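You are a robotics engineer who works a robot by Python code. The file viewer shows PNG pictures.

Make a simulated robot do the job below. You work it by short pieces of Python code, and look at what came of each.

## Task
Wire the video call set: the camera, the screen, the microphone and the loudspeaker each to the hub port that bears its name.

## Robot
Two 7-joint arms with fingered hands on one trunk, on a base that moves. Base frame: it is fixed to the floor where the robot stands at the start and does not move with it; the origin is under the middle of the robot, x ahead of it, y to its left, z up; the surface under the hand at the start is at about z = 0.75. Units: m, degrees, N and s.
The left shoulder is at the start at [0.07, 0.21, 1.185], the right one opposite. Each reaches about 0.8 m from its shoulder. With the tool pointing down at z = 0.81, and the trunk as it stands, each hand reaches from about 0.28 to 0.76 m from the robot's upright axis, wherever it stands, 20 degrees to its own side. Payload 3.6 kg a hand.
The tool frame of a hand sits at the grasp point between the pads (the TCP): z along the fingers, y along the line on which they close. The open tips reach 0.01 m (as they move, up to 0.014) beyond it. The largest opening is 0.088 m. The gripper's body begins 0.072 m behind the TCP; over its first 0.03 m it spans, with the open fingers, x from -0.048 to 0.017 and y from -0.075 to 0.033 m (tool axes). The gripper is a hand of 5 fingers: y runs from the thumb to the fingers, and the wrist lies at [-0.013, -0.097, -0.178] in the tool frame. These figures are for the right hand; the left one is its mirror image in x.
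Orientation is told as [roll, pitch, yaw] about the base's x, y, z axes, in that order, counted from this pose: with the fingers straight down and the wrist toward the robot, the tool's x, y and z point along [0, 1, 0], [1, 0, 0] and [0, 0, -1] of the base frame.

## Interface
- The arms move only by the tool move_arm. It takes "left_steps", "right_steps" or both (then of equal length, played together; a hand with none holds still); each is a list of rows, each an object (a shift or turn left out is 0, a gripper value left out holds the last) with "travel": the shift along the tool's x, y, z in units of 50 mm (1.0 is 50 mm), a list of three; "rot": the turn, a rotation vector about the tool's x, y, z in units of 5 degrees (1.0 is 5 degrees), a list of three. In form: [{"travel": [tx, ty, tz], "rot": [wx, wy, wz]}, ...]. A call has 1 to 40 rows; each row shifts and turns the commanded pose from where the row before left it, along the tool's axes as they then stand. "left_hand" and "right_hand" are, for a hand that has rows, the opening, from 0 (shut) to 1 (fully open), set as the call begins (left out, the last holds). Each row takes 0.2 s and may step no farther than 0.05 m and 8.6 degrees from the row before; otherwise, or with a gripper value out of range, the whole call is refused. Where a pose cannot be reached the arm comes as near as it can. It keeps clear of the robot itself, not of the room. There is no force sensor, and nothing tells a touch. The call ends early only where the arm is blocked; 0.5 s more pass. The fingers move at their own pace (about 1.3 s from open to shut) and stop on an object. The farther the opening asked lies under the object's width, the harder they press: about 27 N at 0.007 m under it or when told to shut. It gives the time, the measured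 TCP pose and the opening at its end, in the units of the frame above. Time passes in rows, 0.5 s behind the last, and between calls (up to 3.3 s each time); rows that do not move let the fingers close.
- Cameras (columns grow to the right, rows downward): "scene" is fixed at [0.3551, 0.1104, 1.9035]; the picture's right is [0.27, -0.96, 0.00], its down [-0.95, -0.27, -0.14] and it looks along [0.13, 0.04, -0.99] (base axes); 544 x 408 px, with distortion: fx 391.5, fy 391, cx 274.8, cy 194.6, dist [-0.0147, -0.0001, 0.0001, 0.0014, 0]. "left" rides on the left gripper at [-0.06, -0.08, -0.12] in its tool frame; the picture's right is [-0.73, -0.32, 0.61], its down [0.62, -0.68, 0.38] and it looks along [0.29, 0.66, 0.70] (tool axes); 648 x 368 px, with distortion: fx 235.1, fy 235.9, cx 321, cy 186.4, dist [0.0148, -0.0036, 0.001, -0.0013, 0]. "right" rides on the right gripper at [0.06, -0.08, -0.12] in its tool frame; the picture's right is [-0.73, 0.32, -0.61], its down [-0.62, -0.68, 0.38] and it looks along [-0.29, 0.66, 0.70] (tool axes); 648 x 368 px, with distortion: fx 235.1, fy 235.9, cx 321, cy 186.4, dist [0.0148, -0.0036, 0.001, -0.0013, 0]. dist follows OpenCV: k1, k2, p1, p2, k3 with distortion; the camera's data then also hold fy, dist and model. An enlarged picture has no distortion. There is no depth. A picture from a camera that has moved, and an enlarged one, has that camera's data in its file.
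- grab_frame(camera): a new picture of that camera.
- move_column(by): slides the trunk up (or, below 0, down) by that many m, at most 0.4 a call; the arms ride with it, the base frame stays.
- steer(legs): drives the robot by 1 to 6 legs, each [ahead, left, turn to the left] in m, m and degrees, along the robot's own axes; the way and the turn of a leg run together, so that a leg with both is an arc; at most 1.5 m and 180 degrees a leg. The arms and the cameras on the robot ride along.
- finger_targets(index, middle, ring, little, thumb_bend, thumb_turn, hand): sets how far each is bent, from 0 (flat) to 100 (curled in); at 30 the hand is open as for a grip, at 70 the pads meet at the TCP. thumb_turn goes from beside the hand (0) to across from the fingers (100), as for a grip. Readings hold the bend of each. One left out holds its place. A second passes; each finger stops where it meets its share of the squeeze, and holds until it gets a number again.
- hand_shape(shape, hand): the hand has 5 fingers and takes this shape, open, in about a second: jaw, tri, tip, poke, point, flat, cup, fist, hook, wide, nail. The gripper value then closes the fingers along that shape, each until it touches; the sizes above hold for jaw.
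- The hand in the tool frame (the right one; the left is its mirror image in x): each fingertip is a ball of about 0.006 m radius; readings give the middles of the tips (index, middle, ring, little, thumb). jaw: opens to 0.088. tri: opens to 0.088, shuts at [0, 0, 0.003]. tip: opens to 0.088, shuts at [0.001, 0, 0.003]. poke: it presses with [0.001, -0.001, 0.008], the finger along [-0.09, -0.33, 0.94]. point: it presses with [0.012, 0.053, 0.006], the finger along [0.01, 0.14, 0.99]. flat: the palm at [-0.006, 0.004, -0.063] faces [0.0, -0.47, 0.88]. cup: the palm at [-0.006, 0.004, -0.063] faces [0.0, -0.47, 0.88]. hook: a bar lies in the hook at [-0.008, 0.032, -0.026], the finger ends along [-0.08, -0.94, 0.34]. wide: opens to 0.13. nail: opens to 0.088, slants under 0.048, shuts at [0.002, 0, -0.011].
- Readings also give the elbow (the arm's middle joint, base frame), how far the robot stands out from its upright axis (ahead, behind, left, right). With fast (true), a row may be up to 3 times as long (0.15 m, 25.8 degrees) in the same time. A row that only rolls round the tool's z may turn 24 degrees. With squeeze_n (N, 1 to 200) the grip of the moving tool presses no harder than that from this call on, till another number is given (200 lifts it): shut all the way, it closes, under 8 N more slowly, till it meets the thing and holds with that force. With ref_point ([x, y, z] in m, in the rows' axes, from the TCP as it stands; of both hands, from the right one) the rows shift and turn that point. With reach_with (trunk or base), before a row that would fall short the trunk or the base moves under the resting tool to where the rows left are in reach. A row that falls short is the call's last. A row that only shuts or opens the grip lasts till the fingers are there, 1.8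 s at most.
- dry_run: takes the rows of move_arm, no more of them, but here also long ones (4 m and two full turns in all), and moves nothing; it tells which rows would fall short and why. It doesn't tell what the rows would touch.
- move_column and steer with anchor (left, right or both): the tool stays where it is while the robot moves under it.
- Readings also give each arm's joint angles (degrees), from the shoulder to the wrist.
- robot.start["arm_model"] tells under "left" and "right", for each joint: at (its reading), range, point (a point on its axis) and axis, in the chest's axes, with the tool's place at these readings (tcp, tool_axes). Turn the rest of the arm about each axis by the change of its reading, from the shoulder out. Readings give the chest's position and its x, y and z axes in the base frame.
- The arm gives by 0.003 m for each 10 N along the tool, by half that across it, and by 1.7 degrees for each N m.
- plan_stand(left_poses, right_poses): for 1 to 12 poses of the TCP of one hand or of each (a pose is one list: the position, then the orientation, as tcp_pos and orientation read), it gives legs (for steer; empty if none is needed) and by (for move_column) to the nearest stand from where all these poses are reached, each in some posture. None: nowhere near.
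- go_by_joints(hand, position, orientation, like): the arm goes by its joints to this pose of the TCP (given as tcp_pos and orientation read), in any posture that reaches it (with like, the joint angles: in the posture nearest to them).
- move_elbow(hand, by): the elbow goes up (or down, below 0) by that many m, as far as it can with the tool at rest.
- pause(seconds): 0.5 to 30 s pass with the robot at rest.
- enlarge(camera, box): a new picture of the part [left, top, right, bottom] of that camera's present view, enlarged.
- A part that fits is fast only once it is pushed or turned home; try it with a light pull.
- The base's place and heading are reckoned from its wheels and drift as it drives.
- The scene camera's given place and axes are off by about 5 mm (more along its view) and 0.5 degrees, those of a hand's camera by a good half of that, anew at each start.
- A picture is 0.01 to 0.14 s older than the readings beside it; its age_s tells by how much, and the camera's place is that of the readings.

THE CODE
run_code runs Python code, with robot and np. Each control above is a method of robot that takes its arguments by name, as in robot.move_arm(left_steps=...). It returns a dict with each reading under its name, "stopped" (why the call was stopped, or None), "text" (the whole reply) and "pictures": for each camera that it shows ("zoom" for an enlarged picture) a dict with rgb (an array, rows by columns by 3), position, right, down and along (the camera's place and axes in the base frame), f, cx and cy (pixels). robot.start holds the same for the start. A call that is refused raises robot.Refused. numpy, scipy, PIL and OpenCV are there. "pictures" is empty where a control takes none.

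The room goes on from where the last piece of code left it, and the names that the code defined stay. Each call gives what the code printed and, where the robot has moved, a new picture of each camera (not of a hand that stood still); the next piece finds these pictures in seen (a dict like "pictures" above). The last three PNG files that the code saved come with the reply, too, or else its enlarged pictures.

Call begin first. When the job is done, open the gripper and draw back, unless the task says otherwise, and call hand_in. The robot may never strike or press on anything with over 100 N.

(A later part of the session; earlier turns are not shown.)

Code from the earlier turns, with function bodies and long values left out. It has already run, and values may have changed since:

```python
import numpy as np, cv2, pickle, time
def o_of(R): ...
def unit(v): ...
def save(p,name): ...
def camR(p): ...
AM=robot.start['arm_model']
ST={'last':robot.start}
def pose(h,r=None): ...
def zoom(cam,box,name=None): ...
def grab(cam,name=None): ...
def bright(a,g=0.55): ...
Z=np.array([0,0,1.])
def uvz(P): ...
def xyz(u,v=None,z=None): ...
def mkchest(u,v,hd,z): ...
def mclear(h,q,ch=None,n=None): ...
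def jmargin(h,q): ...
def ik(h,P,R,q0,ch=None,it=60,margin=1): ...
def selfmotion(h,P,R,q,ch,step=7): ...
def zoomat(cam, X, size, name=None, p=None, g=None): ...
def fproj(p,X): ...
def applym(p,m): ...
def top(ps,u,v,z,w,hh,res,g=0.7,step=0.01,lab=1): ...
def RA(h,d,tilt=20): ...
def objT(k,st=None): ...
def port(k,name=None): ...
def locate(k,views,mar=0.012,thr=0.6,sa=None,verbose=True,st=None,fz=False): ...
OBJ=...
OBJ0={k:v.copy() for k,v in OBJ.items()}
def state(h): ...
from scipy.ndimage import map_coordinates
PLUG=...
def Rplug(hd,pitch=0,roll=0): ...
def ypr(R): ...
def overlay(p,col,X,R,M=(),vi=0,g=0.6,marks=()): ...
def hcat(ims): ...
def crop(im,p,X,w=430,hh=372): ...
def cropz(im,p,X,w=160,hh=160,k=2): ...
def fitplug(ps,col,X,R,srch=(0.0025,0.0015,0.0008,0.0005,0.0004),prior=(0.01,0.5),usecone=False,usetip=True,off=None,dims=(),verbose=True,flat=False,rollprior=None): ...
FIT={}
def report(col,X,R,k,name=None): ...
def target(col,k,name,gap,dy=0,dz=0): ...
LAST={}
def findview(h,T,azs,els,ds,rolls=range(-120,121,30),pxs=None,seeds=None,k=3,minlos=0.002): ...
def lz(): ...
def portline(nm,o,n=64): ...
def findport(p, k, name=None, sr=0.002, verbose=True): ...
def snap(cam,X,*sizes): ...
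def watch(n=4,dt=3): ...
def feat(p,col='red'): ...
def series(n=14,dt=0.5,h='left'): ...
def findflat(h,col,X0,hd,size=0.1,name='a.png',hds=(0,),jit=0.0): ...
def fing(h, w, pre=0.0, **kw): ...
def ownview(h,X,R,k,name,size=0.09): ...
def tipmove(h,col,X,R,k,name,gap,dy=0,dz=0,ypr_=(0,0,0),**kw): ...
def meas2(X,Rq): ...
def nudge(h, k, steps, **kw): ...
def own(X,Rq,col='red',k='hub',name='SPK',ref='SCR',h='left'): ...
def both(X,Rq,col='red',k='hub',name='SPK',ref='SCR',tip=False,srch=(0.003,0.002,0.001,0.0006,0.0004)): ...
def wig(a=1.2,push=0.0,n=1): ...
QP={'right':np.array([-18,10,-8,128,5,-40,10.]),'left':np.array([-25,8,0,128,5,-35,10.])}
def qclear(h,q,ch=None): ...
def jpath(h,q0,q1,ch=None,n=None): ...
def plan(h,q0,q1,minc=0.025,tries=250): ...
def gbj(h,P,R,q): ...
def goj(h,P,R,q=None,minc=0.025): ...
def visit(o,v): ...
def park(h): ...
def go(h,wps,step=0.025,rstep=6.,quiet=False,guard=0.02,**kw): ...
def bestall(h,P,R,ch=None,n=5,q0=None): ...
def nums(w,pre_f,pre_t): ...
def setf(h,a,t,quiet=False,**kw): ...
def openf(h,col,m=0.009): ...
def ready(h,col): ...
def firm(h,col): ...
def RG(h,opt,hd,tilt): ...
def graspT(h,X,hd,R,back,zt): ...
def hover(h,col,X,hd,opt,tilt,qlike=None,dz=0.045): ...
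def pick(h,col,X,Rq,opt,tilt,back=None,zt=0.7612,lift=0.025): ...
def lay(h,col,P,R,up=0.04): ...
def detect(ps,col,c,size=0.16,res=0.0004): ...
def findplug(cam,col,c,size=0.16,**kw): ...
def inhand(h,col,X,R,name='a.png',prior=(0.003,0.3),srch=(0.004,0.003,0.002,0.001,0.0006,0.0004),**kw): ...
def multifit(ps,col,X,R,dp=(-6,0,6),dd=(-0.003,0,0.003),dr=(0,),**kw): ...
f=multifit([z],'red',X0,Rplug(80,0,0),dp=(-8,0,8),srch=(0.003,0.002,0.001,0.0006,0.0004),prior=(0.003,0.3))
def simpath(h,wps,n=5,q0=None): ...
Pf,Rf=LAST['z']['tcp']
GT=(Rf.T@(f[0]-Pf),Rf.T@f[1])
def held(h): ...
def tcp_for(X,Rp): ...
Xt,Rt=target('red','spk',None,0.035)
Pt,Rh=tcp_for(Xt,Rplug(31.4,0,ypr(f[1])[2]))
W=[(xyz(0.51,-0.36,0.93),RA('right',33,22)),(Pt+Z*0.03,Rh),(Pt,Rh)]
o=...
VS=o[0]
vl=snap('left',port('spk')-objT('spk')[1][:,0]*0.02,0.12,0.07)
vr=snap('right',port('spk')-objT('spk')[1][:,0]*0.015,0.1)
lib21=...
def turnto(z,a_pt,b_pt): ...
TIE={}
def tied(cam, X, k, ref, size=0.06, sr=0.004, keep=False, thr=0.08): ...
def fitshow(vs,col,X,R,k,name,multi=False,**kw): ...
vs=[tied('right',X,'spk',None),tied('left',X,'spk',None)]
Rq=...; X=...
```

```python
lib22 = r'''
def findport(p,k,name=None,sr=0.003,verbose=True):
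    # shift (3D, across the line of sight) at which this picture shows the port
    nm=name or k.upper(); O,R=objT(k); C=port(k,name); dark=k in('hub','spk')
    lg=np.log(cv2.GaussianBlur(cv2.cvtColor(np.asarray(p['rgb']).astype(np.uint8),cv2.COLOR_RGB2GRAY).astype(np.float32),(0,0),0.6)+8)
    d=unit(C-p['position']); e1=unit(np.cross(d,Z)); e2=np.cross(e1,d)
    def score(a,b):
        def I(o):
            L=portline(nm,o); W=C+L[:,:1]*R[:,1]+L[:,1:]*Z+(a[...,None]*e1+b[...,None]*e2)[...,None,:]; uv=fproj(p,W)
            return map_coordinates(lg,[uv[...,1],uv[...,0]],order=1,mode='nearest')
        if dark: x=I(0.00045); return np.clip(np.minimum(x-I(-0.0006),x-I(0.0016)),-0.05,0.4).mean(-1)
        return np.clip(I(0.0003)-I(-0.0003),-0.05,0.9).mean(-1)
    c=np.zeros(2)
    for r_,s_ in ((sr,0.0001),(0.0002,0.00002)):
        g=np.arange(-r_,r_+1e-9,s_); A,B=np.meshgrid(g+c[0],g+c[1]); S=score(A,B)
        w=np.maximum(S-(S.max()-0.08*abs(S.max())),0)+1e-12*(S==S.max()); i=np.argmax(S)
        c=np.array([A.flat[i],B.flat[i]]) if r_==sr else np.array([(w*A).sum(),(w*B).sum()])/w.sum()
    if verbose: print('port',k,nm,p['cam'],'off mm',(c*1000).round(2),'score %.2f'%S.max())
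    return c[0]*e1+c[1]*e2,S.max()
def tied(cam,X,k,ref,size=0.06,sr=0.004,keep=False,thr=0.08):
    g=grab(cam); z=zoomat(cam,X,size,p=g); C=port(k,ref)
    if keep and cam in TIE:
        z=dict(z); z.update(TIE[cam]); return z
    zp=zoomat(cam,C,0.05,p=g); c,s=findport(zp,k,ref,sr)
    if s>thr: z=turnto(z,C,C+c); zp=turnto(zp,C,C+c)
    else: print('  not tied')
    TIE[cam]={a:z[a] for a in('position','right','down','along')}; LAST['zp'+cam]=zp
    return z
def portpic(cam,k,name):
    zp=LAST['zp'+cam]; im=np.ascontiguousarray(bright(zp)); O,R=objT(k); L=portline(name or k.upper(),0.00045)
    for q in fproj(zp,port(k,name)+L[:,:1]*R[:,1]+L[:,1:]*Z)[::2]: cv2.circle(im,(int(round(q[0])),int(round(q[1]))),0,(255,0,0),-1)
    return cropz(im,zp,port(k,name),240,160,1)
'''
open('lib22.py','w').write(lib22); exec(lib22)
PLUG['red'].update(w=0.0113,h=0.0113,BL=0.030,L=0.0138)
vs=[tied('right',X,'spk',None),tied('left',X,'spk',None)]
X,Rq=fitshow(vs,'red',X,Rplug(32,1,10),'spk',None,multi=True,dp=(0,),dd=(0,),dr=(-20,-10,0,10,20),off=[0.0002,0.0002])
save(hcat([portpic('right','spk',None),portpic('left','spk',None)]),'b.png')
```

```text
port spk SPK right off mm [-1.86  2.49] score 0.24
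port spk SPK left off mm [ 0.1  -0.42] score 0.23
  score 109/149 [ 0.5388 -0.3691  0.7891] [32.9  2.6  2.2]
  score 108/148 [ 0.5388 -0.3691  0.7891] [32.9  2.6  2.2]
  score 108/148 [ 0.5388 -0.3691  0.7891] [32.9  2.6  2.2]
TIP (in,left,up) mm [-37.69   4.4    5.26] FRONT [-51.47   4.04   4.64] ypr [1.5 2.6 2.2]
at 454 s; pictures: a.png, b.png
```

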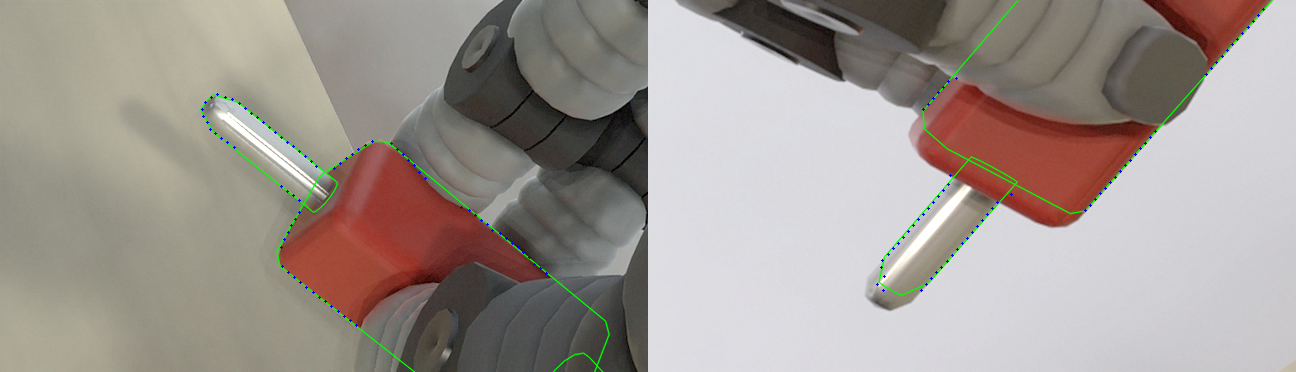

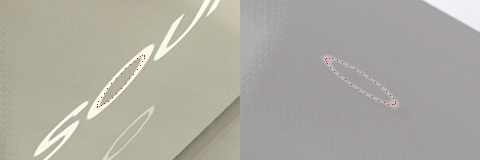

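```python
vs=[tied('right',X,'spk',None,sr=0.0014,thr=0.05),tied('left',X,'spk',None,sr=0.002)]
X,Rq=fitshow(vs,'red',xyz(0.5428,-0.3711,0.788),Rplug(33,2.6,2),'spk',None,off=[0.0003,0.0003])
save(hcat([portpic('right','spk',None),portpic('left','spk',None)]),'b.png')
```

```text
port spk SPK right off mm [ 0.47 -0.92] score 0.23
port spk SPK left off mm [ 0.1  -0.42] score 0.23
fit red n [86, 98] med 0.05 score 135 front [ 0.5428 -0.3709  0.7882] ypr [32.8  2.6  1.1] off [0. 0.] 
TIP (in,left,up) mm [-35.2    0.71   4.29] FRONT [-48.98   0.37   3.67] ypr [1.4 2.6 1.1]
at 454 s; pictures: a.png, b.png
```

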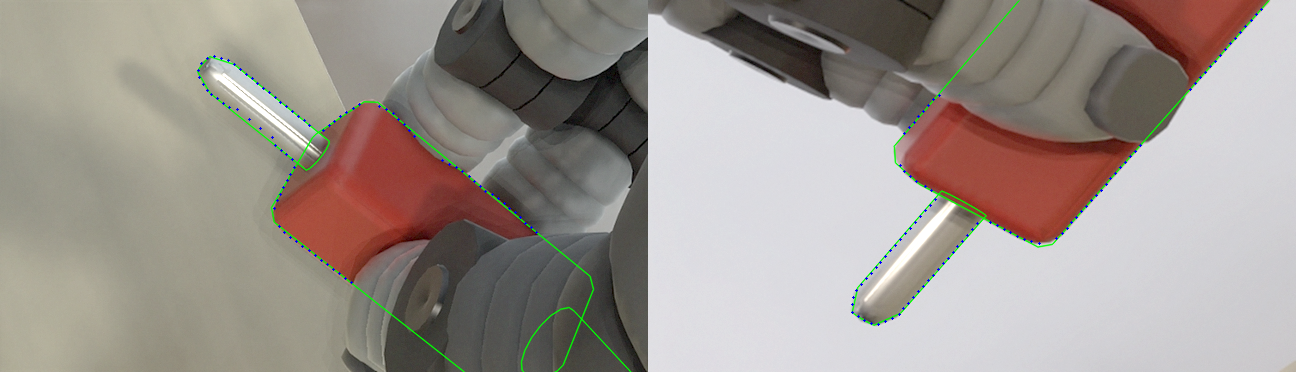

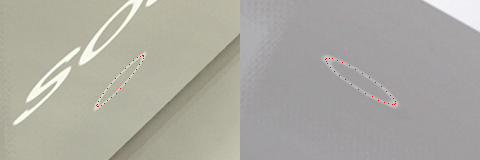

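```python
X,Rq=tipmove('right','red',X,Rq,'spk',None,0.034,ypr_=(0,2,1),step=0.002)
vs=[tied('right',X,'spk',None,sr=0.0016,thr=0.05),tied('left',X,'spk',None,sr=0.002)]
X,Rq=fitshow(vs,'red',X,Rq,'spk',None,off=[0.0003,0.0003])
t,_,_=report('red',X,Rq,'spk',None)
X=X+nudge('right','spk',[(0,-t[1],-t[2])]+[((-t[0]-4)/8,0,0)]*8)
vs=[tied('left',X,'spk',None,sr=0.002)]
X1,R1=fitshow(vs,'red',X,Rq,'spk',None,prior=(0.00003,0.003))
save(hcat([bright(zoomat('left',port('spk')+Z*0.06,0.3)),bright(zoomat('right',port('spk')+Z*0.01,0.12))]),'b.png')
```

```text
right asked [ 1.   0.7 -4. ] got [ 1.6  1.8 -5.8] rot [-0.4  0.4 -1.4] got [-0.4 -0.  -1.4] w 0.0051
port spk SPK right off mm [ 0.32 -0.42] score 0.19
port spk SPK left off mm [ 0.03 -0.44] score 0.23
fit red n [83, 91] med 0.06 score 120 front [ 0.5446 -0.3703  0.7839] ypr [31.7  2.   0.8] off [0.1 0. ] 
TIP (in,left,up) mm [-33.35   0.08  -0.14] FRONT [-47.15   0.01  -0.63] ypr [0.3 2.  0.8]
TIP (in,left,up) mm [-33.35   0.08  -0.14] FRONT [-47.15   0.01  -0.63] ypr [0.3 2.  0.8]
nudge [29.355  -0.0771  0.1401] got [29.2 -0.5  0.5] rot [0. 0. 0.] [[0.006, 0.0083, 0.005], [-0.0099, 0.0085, 0.0065], [-0.0008, -0.0095, 0.0033]]
port spk SPK left off mm [ 0.1  -0.47] score 0.18
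fit red n [88] med 0.09 score 45 front [ 0.5697 -0.3549  0.7838] ypr [31.5  2.4  0.7] off [0.] 
TIP (in,left,up) mm [-3.95  0.04 -0.14] FRONT [-17.74   0.01  -0.71] ypr [0.1 2.4 0.7]
at 457 s; pictures: scene, right, a.png, b.png
```

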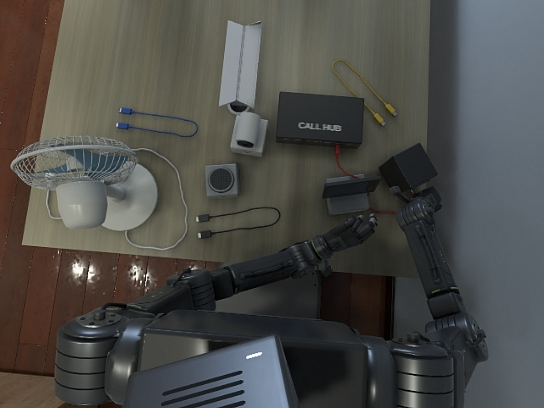

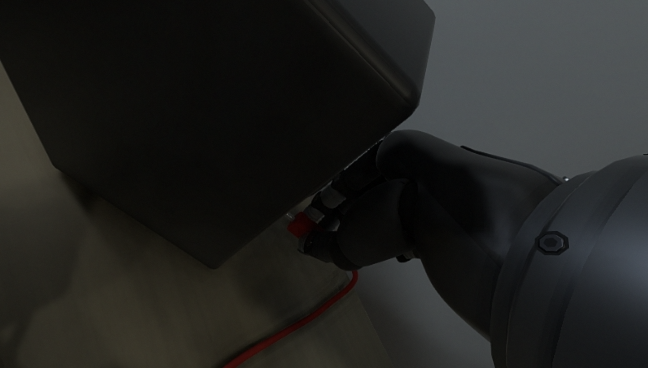

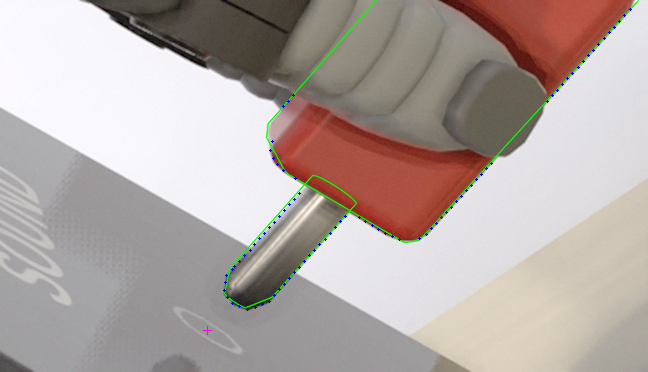

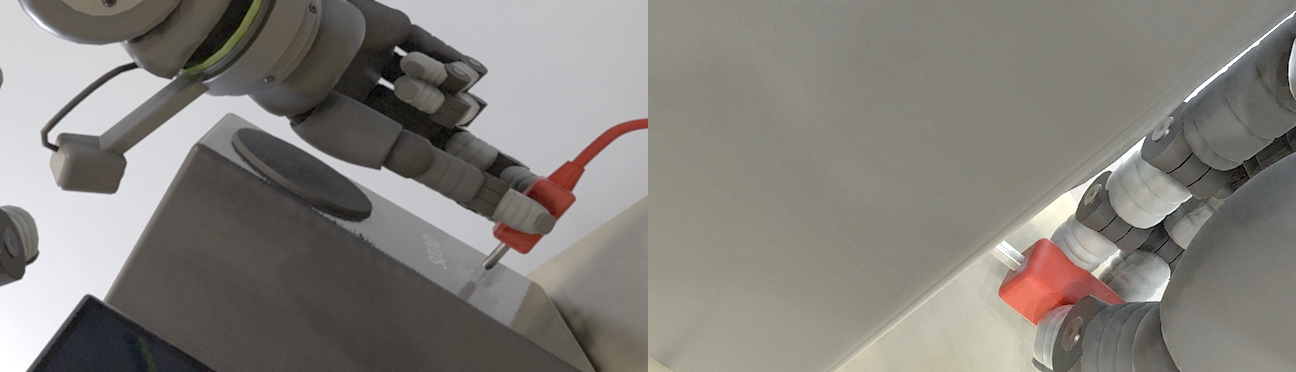

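```python
X=X+nudge('right','spk',[(1,0,0)]*6+[(0,0,0.5)]+wig(0.7,4.0,2))
def side1(cam,col,X,R,k,name,keep=True):
    vs=[dict(tied(cam,X,k,name,keep=keep),usetip=False)]
    O,Ro=objT(k); o=[]
    for d in (0,-0.002,-0.004,-0.006):
        FIT['score']=0; f=fitplug(vs,col,X+Ro[:,0]*d,R,srch=(0.002,0.001,0.0006,0.0004),prior=(0.0005,0.02),verbose=False,usecone=False); o.append((FIT['score'],f))
    s,(X,R,M,pp)=max(o,key=lambda t:t[0]); print('score %.0f/%d'%(s,len(M))); report(col,X,R,k,name)
    return X,R,overlay(pp[0],col,X,R,M,marks=[port(k,name)])
X,Rq,a=side1('left','red',X,Rq,'spk',None); save(hcat([a,bright(zoomat('left',port('spk')+Z*0.06,0.3))]),'a.png')
```

```text
nudge [10.   0.   0.5] got [ 7.9 -1.6  1.5] rot [0. 0. 0.] [[0.006, 0.0083, 0.005], [-0.0093, 0.0086, 0.0054], [-0.0018, -0.01, 0.0028]]
score 39/46
TIP (in,left,up) mm [ 4.59  0.2  -0.04] FRONT [-9.2  -0.23 -0.43] ypr [1.8 1.6 0.4]
at 462 s; pictures: scene, right, a.png
```

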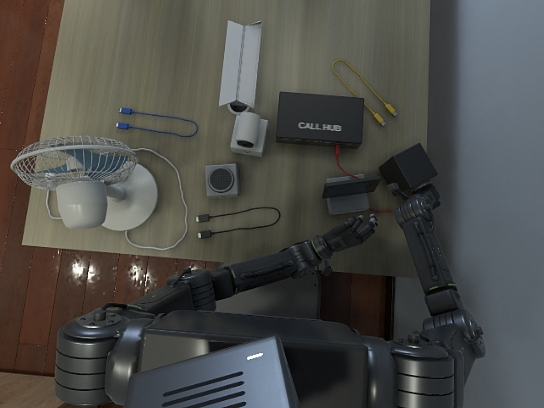

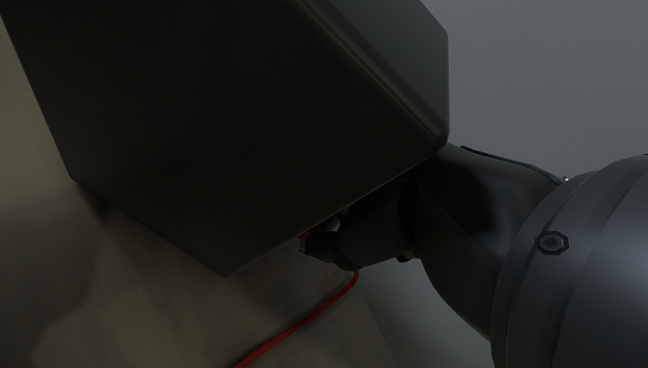

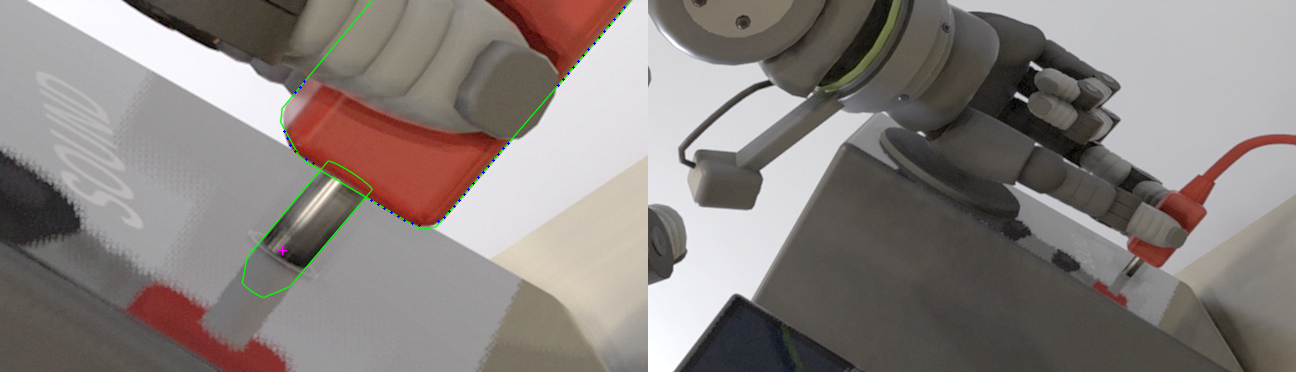

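```python
X=X+nudge('right','spk',wig(0.9,3.0,2))
X,Rq,a=side1('left','red',X,Rq,'spk',None)
nudge('right','spk',[(-1,0,0)]*2)
openf('right','red',0.007)
def regrip(h,col,X,R,k,opt,tilt,back,dz=0.0):
    Rg=RG(h,opt,OBJ[k][2]+np.clip(ypr(R)[0]-OBJ[k][2],-3,3),tilt); Pg=X-R[:,0]*back-Rg@np.array([0,0,0.0038])+Z*dz
    go(h,[(Pg,Rg)],step=0.003,rstep=3,quiet=True)
    setf(h,*nums(PLUG[col]['w'],-0.002,-0.002)); firm(h,col)
X,Rq,a=side1('left','red',X,Rq,'spk',None)
regrip('right','red',X,Rq,'spk','A',16,0.018,0.0005)
X,Rq,b=side1('left','red',X,Rq,'spk',None); save(hcat([a,b]),'a.png'); save(bright(zoomat('left',port('spk')+Z*0.06,0.3)),'b.png')
```

```text
nudge [ 3.  0. -0.] got [ 4.   1.1 -0.5] rot [0. 0. 0.] [[0.006, 0.0083, 0.005], [-0.0093, 0.0086, 0.0054], [-0.0018, -0.01, 0.0028]]
score 41/49
TIP (in,left,up) mm [ 7.5   0.27 -0.03] FRONT [-6.29 -0.24 -0.39] ypr [2.1 1.5 0.8]
nudge [-2  0  0] got [-0.2  0.1  0.1] rot [0. 0. 0.] [[0.006, 0.0083, 0.005], [-0.0093, 0.0086, 0.0054], [-0.0018, -0.01, 0.0028]]
score 30/42
TIP (in,left,up) mm [ 7.14  0.23 -0.08] FRONT [-6.64 -0.48 -0.23] ypr [2.9 0.6 2.9]
fing 62.2 64.5 [63.0, 62.0, 100.0, 100.0, 63.0, 100.0] [[4.9, 14.4, 2.4], [-8.4, 15.6, 2.5], [0.1, -13.5, 1.5]]
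fing 70.9 69.3 [62.0, 67.0, 100.0, 100.0, 68.0, 100.0] [[5.6, 7.2, 5.4], [-10.8, 7.3, 5.6], [-1.2, -12.7, 2.8]]
score 42/55
TIP (in,left,up) mm [7.11 0.19 0.23] FRONT [-6.65 -0.31 -0.74] ypr [2.1 4.  3.3]
at 471 s; pictures: scene, right, a.png, b.png
```

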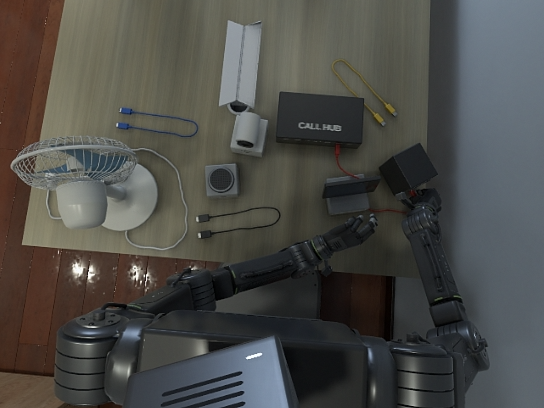

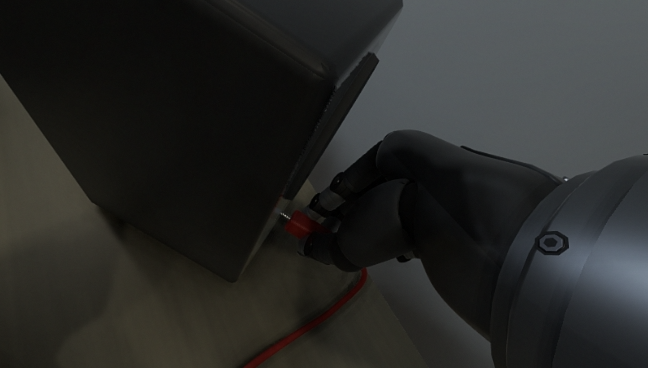

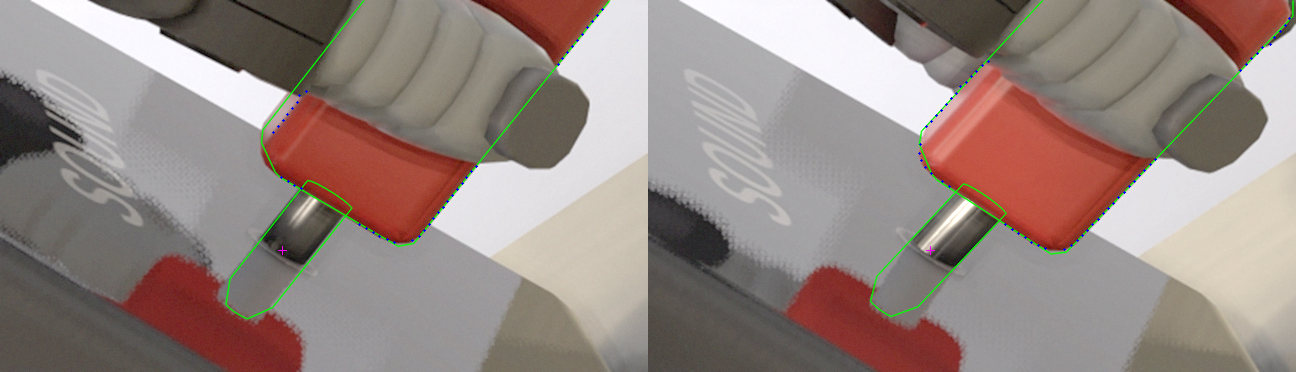

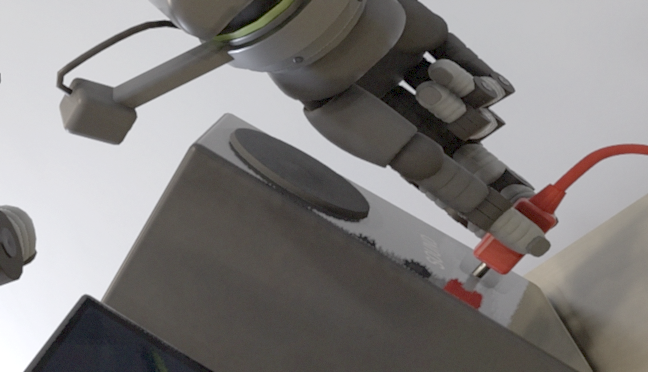

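```python
X=X+nudge('right','spk',[(0,0.5,1.5)]+wig(0.9,7.5,3))*np.array([1,1,0])
X,Rq,a=side1('left','red',X,Rplug(31.4,1,3),'spk',None)
save(hcat([a,bright(zoomat('right',port('spk'),0.05))]),'a.png')
```

```text
nudge [7.5 0.5 1.5] got [ 1.9 -0.3  1.9] rot [-0.   0.3  0. ] [[0.0065, 0.0093, 0.0044], [-0.0113, 0.0093, 0.006], [-0.0034, -0.01, 0.0024]]
score 30/39
TIP (in,left,up) mm [ 8.12  0.36 -0.26] FRONT [-5.67  0.22 -0.73] ypr [0.5 2.  0.9]
at 475 s; pictures: scene, a.png
```

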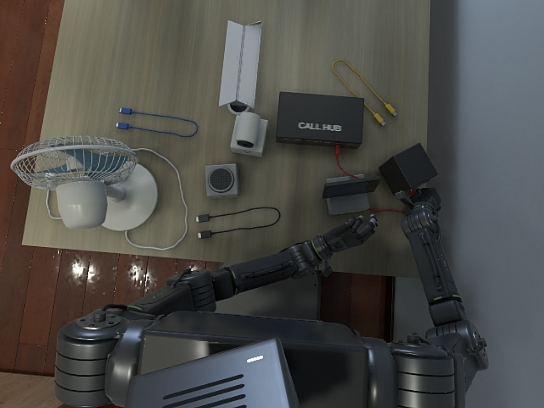

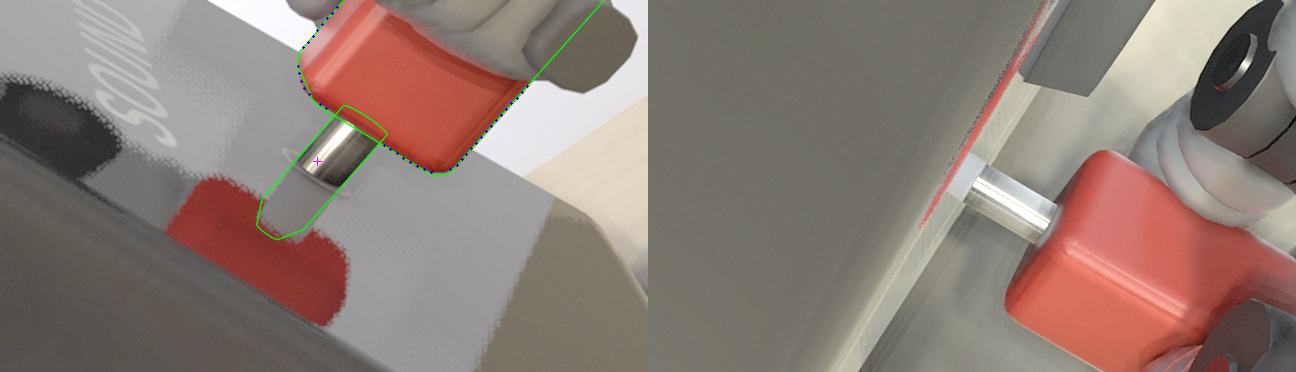

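```python
vs=[dict(zoomat('right',X,0.06),usetip=False),dict(tied('left',X-Rq[:,0]*0.012,'spk',None,size=0.08,keep=True),usetip=False)]
X,Rq=fitshow(vs,'red',X,Rq,'spk',None,off=[0.002,0.0001],srch=(0.002,0.001,0.0006,0.0004),usecone=True)
locate('spk',[snap('left',port('spk')+Z*0.01,0.1)],sa=0.01,thr=0.4); state('right')
```

```text
fit red n [60, 86] med 0.06 score 92 front [ 0.5792 -0.3476  0.7841] ypr [35.7  3.2  0.8] off [1.8 0. ] 
TIP (in,left,up) mm [7.95 2.36 0.38] FRONT [-5.79  1.32 -0.39] ypr [4.3 3.2 0.8]
spk [ 0.5885 -0.3485 31.4   ] moved mm [ 3.7 -2.8] deg 0.00 dz 0.0 txt/0:0.77,0.0
right uvz [ 0.5659 -0.3592  0.789 ] ori [ 15.4   0.2 -44.1] w 0.0061 q [ -6.  36. -19.  79.  -7. -42.  97.] clear (0.002, 'speaker') arm (0.049, 'speaker') chest z 1.364
at 475 s; pictures: a.png
```

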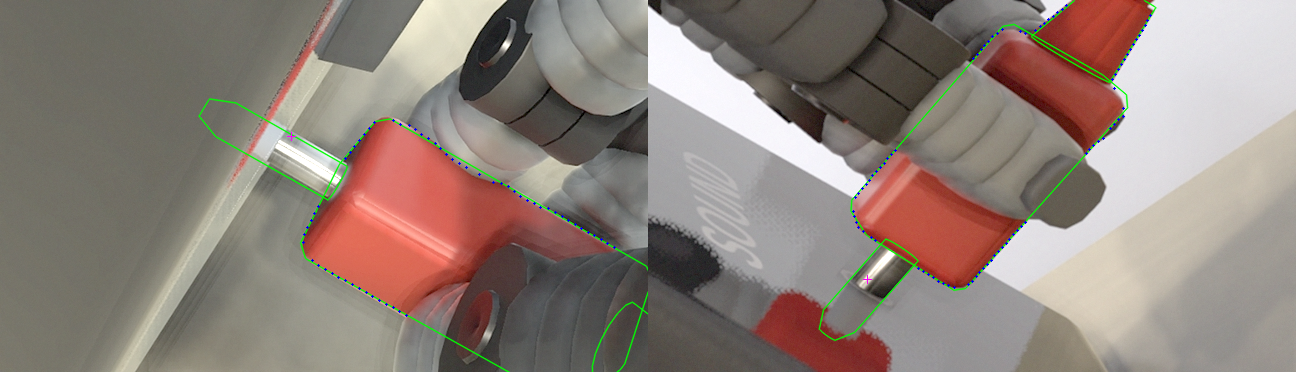

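```python
nudge('right','spk',[(-1,0,0),(-1,0,0),(0,1,0.8),(0,1,0.8)])
def two(X,Rq):
    vs=[dict(zoomat('right',X,0.06),usetip=False),dict(tied('left',X-Rq[:,0]*0.012,'spk',None,size=0.08,keep=True),usetip=False)]
    return fitshow(vs,'red',X,Rq,'spk',None,multi=True,dp=(0,),dd=(0,),off=[0.002,0.0001],srch=(0.003,0.002,0.001,0.0006,0.0004),usecone=True)
X,Rq=two(X+objT('spk')[1][:,0]*0.001,Rplug(32.5,1,1))
```

```text
nudge [-2.   2.   1.6] got [-0.   0.1  0.8] rot [ 0.   0.  -0.1] [[0.0057, 0.0104, 0.0052], [-0.0113, 0.0093, 0.006], [-0.0016, -0.0098, 0.0032]]
  score 91/146 [ 0.5793 -0.3472  0.7848] [34.1  1.4  0.8]
TIP (in,left,up) mm [8.33 2.19 0.67] FRONT [-5.45  1.55  0.35] ypr [2.7 1.4 0.8]
at 476 s; pictures: scene, a.png
```

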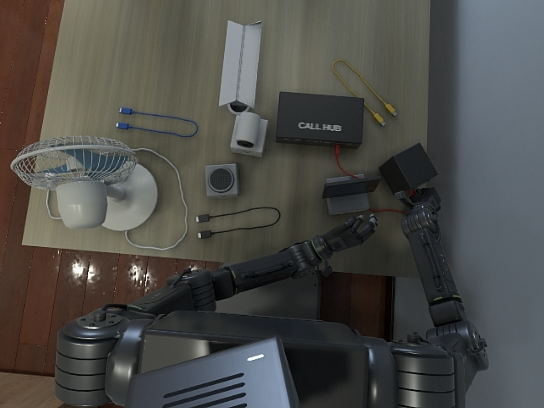

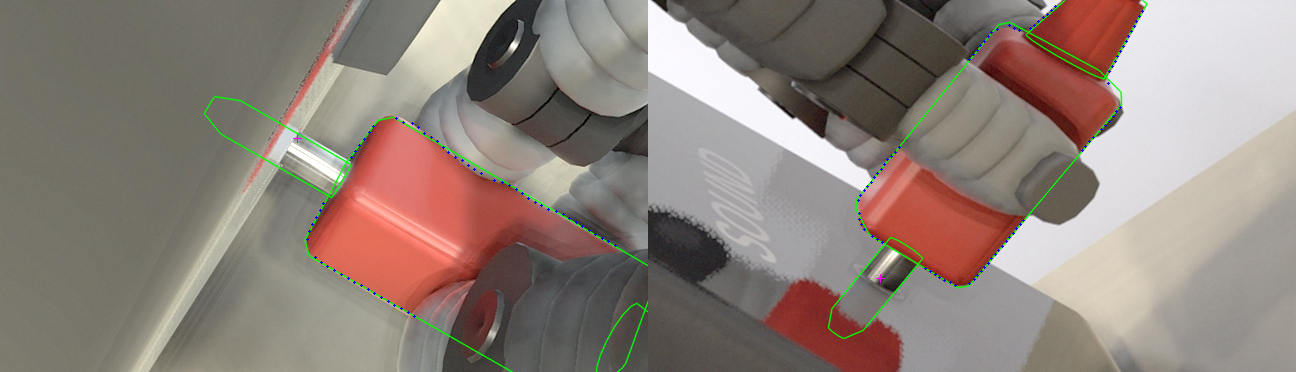

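```python
nudge('right','spk',[(0,1.5,0.5)]+wig(1.5,3.0,2))
X,Rq=two(X+objT('spk')[1][:,0]*0.002,Rplug(32,1,1))
```

```text
nudge [3.  1.5 0.5] got [3.2 1.3 1.3] rot [-0.   0.1  0. ] [[0.0061, 0.007, 0.0056], [-0.01, 0.0055, 0.0043], [-0.0018, -0.0133, 0.002]]
  score 97/148 [ 0.5784 -0.3432  0.7861] [29.3 -0.9  0.4]
TIP (in,left,up) mm [9.65 4.92 1.38] FRONT [-4.13  5.42  1.6 ] ypr [-2.1 -0.9  0.4]
at 480 s; pictures: scene, a.png
```

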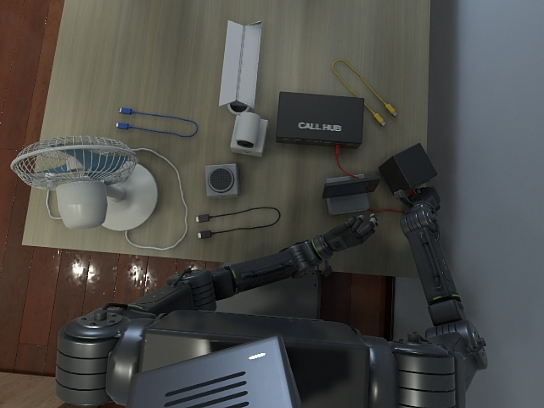

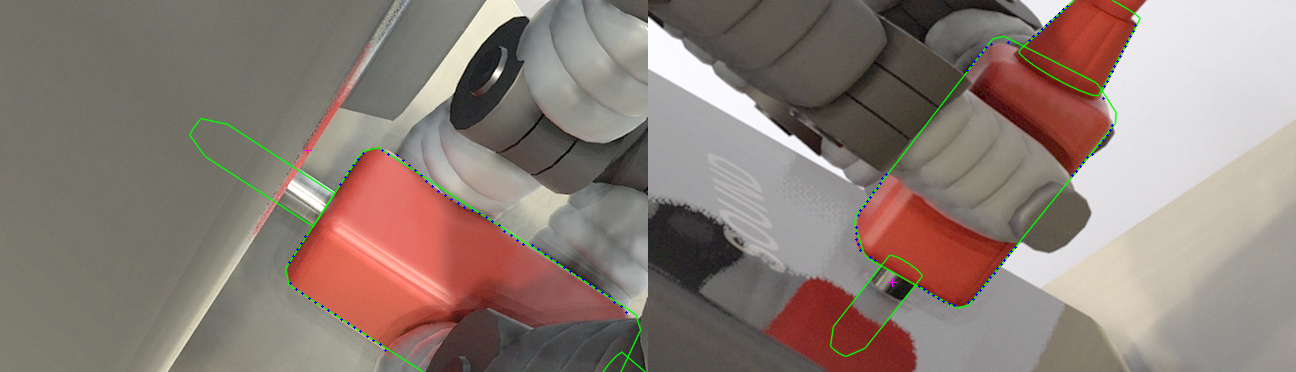

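```python
nudge('right','spk',[(0,-1.0,-0.4)]+wig(1.3,3.5,3))
X=port('spk')-objT('spk')[1][:,0]*0.001
X,Rq=two(X,Rplug(31,0,1))
```

```text
nudge [ 3.5 -1.  -0.4] got [ 2.7  0.6 -1. ] rot [ 0.  -0.1  0.1] [[0.0063, 0.009, 0.0048], [-0.0103, 0.0062, 0.0052], [-0.0008, -0.0109, 0.0029]]
  score 88/133 [ 0.5826 -0.3433  0.7848] [31.4  0.7 -0.3]
TIP (in,left,up) mm [13.15  3.2   0.45] FRONT [-0.65  3.21  0.28] ypr [-0.   0.7 -0.3]
at 484 s; pictures: scene, a.png
```

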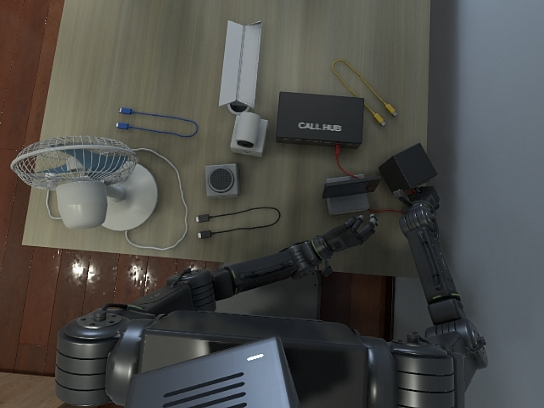

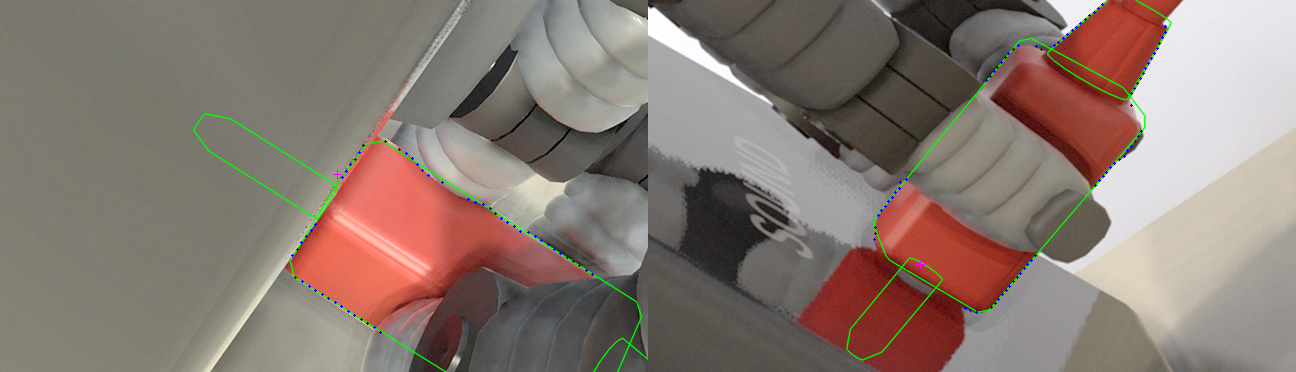

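```python
nudge('right','spk',wig(1.0,2.5,3))
a=bright(zoomat('left',port('spk'),0.04))
nudge('right','spk',[(-1,0,0)]*4)
save(hcat([a,bright(zoomat('left',port('spk'),0.04))]),'a.png')
```

```text
nudge [ 2.5  0.  -0. ] got [ 1.6 -0.   0.2] rot [0. 0. 0.] [[0.0055, 0.0079, 0.0053], [-0.0103, 0.0062, 0.0052], [-0.0008, -0.0109, 0.0029]]
nudge [-4  0  0] got [-0.5 -0.5 -1.7] rot [ 0.1 -0.1  0.1] [[0.0055, 0.0079, 0.0053], [-0.0103, 0.0062, 0.0052], [-0.0008, -0.0109, 0.0029]]
at 489 s; pictures: scene, a.png
```

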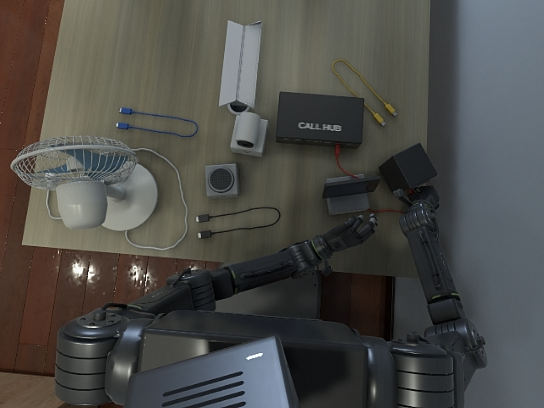

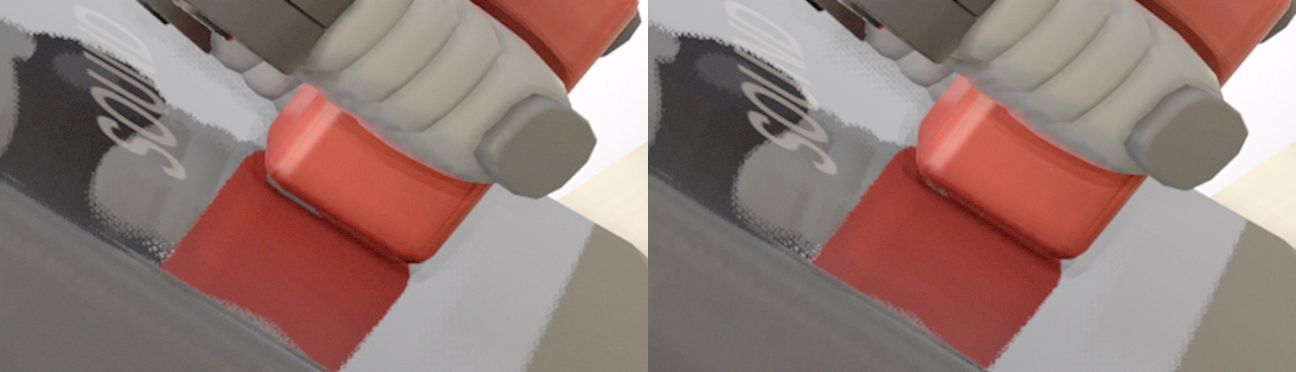

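```python
openf('right','red',0.007)
nudge('right','spk',[(-2,0,5)]*8)
P,R=pose('right'); go('right',[(P+xyz(-0.03,0.02,0.06),R)],step=0.015)
X,Rq=port('spk'),Rplug(31.4,0,0)
vl=snap('left',port('spk')-objT('spk')[1][:,0]*0.012,0.07); save(bright(vl[1]),'a.png')
vs_=snap('scene',xyz(0.58,-0.25,0.78),0.42); save(bright(vs_[1]),'b.png')
```

```text
nudge [-16   0  40] got [-14.2  -0.2  41.1] rot [0. 0. 0.] [[0.0052, 0.033, 0.0053], [-0.0087, 0.0198, 0.004], [-0.0011, -0.0182, 0.0021]]
right at uvz [ 0.5271 -0.3418  0.8906] err mm [ 1.3 -0.9  0.5] q [-22.  48. -11. 110.  -1. -58. 100.] (0.075, 'wall')
at 495 s; pictures: scene, right, a.png, b.png
```

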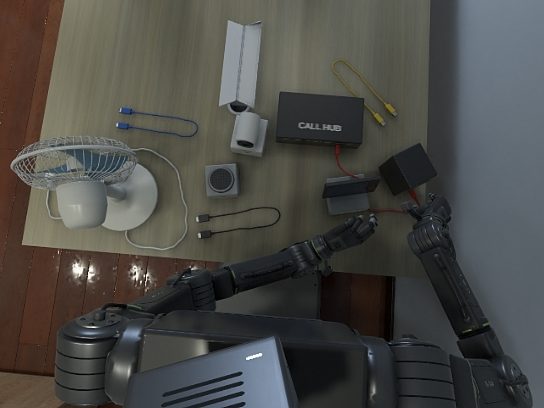

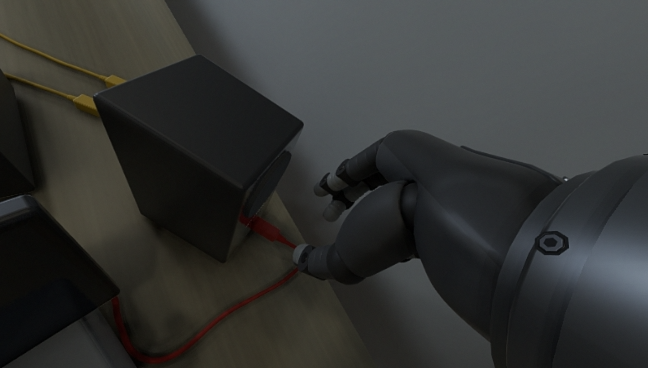

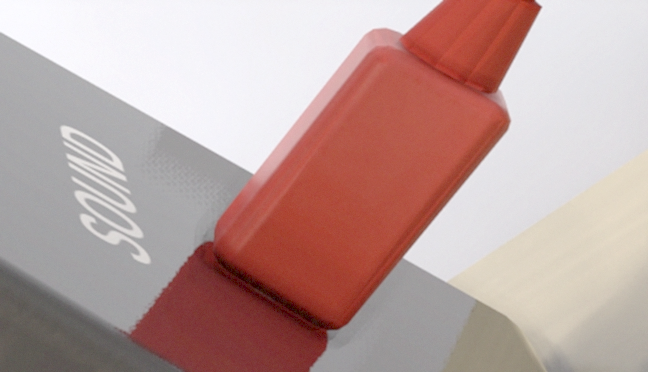

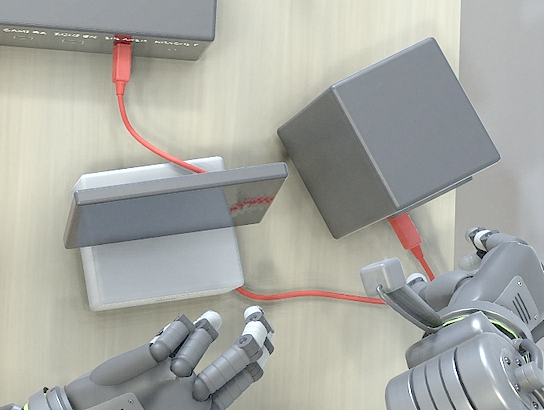

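```python
QP['left']=np.array([-24,8,-4,126,5,-35,10.])
park('left'); park('right')
def quick(h,P,R,ch):
    o=[]
    for sd in ([0,0,-30,70,-30,-55,90],[60,-5,-130,50,60,-65,150],[0,-5,-30,70,140,60,-80]):
        sd=np.array(sd,float)
        if h=='left': sd=sd.copy()
        q,e,_=ik(h,P,R,sd,ch,it=40)
        if e<1e-3: o+=[(jmargin(h,x),mclear(h,x,ch,9)[0],x) for x in selfmotion(h,P,R,q,ch,step=12)]
    if not o: return None
    return max(o,key=lambda s:min(s[0]/20,s[1]/0.05))
TT={'hSCR':('right',(0.68,-0.088),0),'hMIC':('right',(0.68,-0.01),0),'scr':('right',(0.485,-0.176),12),'black':('right',(0.42,0.24),100),'camR':('right',(0.637,0.141),-6),'micR':('right',(0.5,0.191),9),'camL':('left',(0.637,0.141),-6),'micL':('left',(0.5,0.191),9)}
for st in [(0.147,0.05,0),(0.14,0.14,20),(0.18,0.14,10),(0.2,0.2,10),(0.16,0.25,25),(0.2,0.0,0),(0.16,-0.02,-15)]:
    for zc in (1.38,):
        ch=mkchest(*st,zc); s=''
        for k,(h,p,hd) in TT.items():
            b=quick(h,xyz(*p,0.787 if k!='black' else 0.762),RA(h,hd,6),ch); s+=' %s:%s'%(k,'--' if b is None else '%.0f/%.0f'%(b[0],b[1]*1000))
        print(st,zc,s)
```

```text
left goj legs 1 (0.017, 'body') uvz [0.575  0.2228 0.9982] q [-24.   7.  -4. 126.   5. -35.   9.] dq 1 (0.031, 'body')
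right goj legs 2 (0.026, 'screen') uvz [ 0.596  -0.0977  1.034 ] q [-18.  11.  -8. 128.   5. -40.  11.] dq 1 (0.047, 'body')
(0.147, 0.05, 0) 1.38  hSCR:-- hMIC:-- scr:14/57 black:6/131 camR:-- micR:-- camL:-- micL:1/102
(0.14, 0.14, 20) 1.38  hSCR:17/60 hMIC:5/10 scr:21/57 black:28/131 camR:-- micR:-- camL:-- micL:--
(0.18, 0.14, 10) 1.38  hSCR:13/60 hMIC:5/10 scr:19/57 black:28/131 camR:-- micR:-- camL:-- micL:--
(0.2, 0.2, 10) 1.38  hSCR:15/60 hMIC:5/10 scr:23/57 black:33/131 camR:-- micR:-- camL:-- micL:--
(0.16, 0.25, 25) 1.38  hSCR:24/60 hMIC:6/10 scr:24/57 black:38/131 camR:5/42 micR:1/35 camL:-- micL:--
(0.2, 0.0, 0) 1.38  hSCR:-- hMIC:-- scr:10/57 black:-- camR:-- micR:-- camL:7/42 micL:4/102
(0.16, -0.02, -15) 1.38  hSCR:-- hMIC:-- scr:9/57 black:-- camR:-- micR:-- camL:9/42 micL:6/102
at 501 s; pictures: scene, right, left
```

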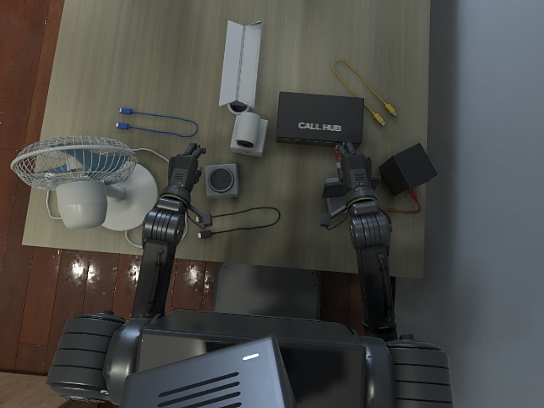

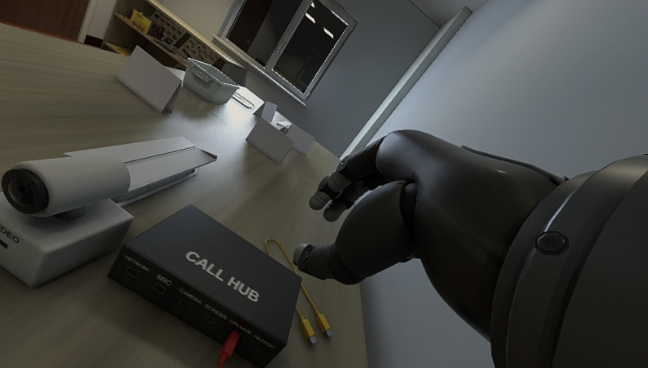

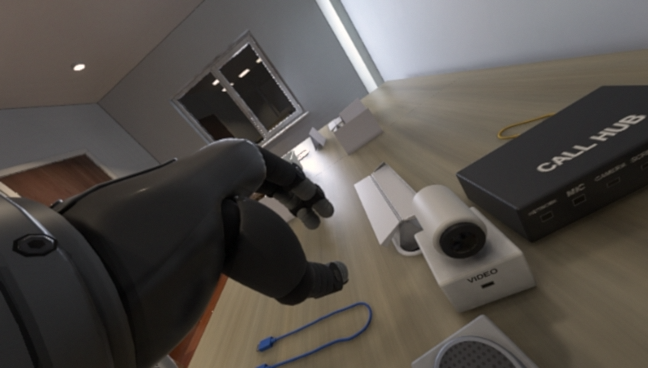

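```python
import time
import inspect
print(OBJ,OBJ0,QP)
g=grab('scene'); z=zoom('scene',[70,0,470,300])
save(top([g,z],0.72,0.05,0.757,1.1,0.8,0.001,step=0.05),'a.png')
```

```text
{'hub': array([ 0.6983, -0.068 , -0.1   ]), 'cam': array([ 0.6535,  0.139 , -5.7   ]), 'scr': array([ 0.5025, -0.172 , 11.8   ]), 'mic': array([0.517, 0.194, 8.8  ]), 'spk': array([ 0.5848, -0.3457, 31.4   ])} {'hub': array([ 0.6983, -0.068 , -0.1   ]), 'cam': array([ 0.6535,  0.139 , -5.7   ]), 'scr': array([ 0.5517, -0.1704, 23.9   ]), 'mic': array([0.517, 0.194, 8.8  ]), 'spk': array([ 0.5842, -0.3456, 31.4   ])} {'right': array([-18.,  10.,  -8., 128.,   5., -40.,  10.]), 'left': array([-24.,   8.,  -4., 126.,   5., -35.,  10.])}
at 501 s; pictures: a.png
```

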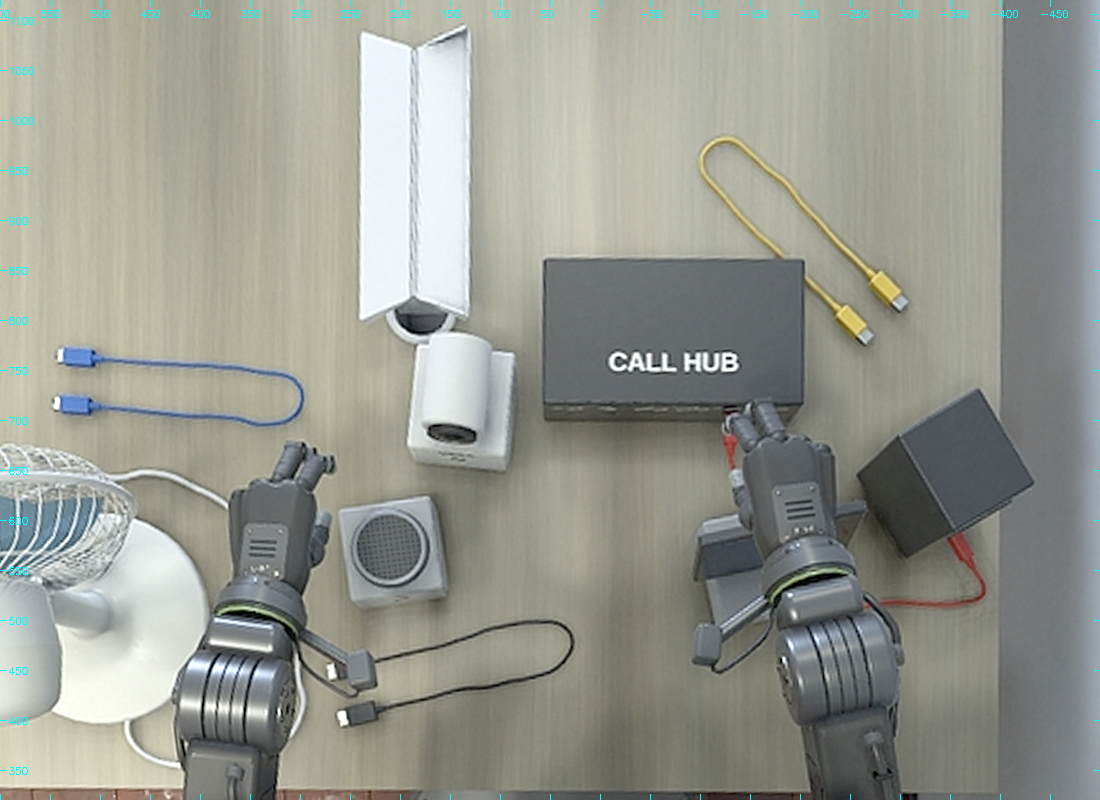

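```python
r=ST['last']
for k,v in r.items():
    if k not in('pictures','text'): print(k,v)
print(AM['right']['range'],AM['left']['range'])
save(np.hstack([cv2.resize(bright(g,0.7),None,fx=2,fy=2)]),'a.png')
```

```text
stopped None
time_s 501.3
left_tcp_pos [0.519, 0.3307, 0.9983]
left_orientation [-9.3, -28.7, 11.9]
left_gripper_width 0.0275
left_shape fingers
left_bend [56.0, 56.0, 100.0, 100.0, 57.0, 100.0]
left_fingertips [[-0.005, 0.0206, 0.004], [0.01, 0.0205, 0.0047], [0.021, -0.0075, -0.0521], [0.0311, -0.0082, -0.0566], [0.0035, -0.0209, 0.0031]]
left_joint angles [-24.5, 7.3, -3.8, 126.3, 4.9, -34.9, 9.2]
left_elbow [0.0552, 0.3157, 1.0756]
right_tcp_pos [0.6036, 0.0199, 1.034]
right_orientation [8.2, -31.2, 15.7]
right_gripper_width 0.0242
right_shape fingers
right_bend [57.0, 57.0, 100.0, 100.0, 58.0, 100.0]
right_fingertips [[0.005, 0.0201, 0.0045], [-0.0087, 0.0198, 0.004], [-0.0216, -0.0076, -0.0525], [-0.0305, -0.0089, -0.055], [-0.0011, -0.0182, 0.0021]]
right_joint angles [-18.2, 10.8, -8.1, 128.3, 4.9, -39.8, 10.8]
right_elbow [0.1858, -0.1792, 1.0675]
trunk travel left (down, up) [-0.9, 0.04]
robot x, y, heading [0.1323, 0.0768, 11.4]
stands out [0.486, 0.267, 0.3, 0.321]
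chest position [0.1331, 0.0779, 1.364]
chest axes [[0.981, 0.1941, -0.0007], [-0.1941, 0.981, 0.0], [0.0007, 0.0001, 1.0]]
[[-66.0, 170.0], [-23.0, 147.0], [-147.0, 147.0], [2.0, 144.0], [-164.0, 164.0], [-81.0, 81.0], [-172.0, 172.0]] [[-66.0, 170.0], [-23.0, 147.0], [-147.0, 147.0], [2.0, 144.0], [-164.0, 164.0], [-81.0, 81.0], [-172.0, 172.0]]
at 501 s; pictures: a.png
```

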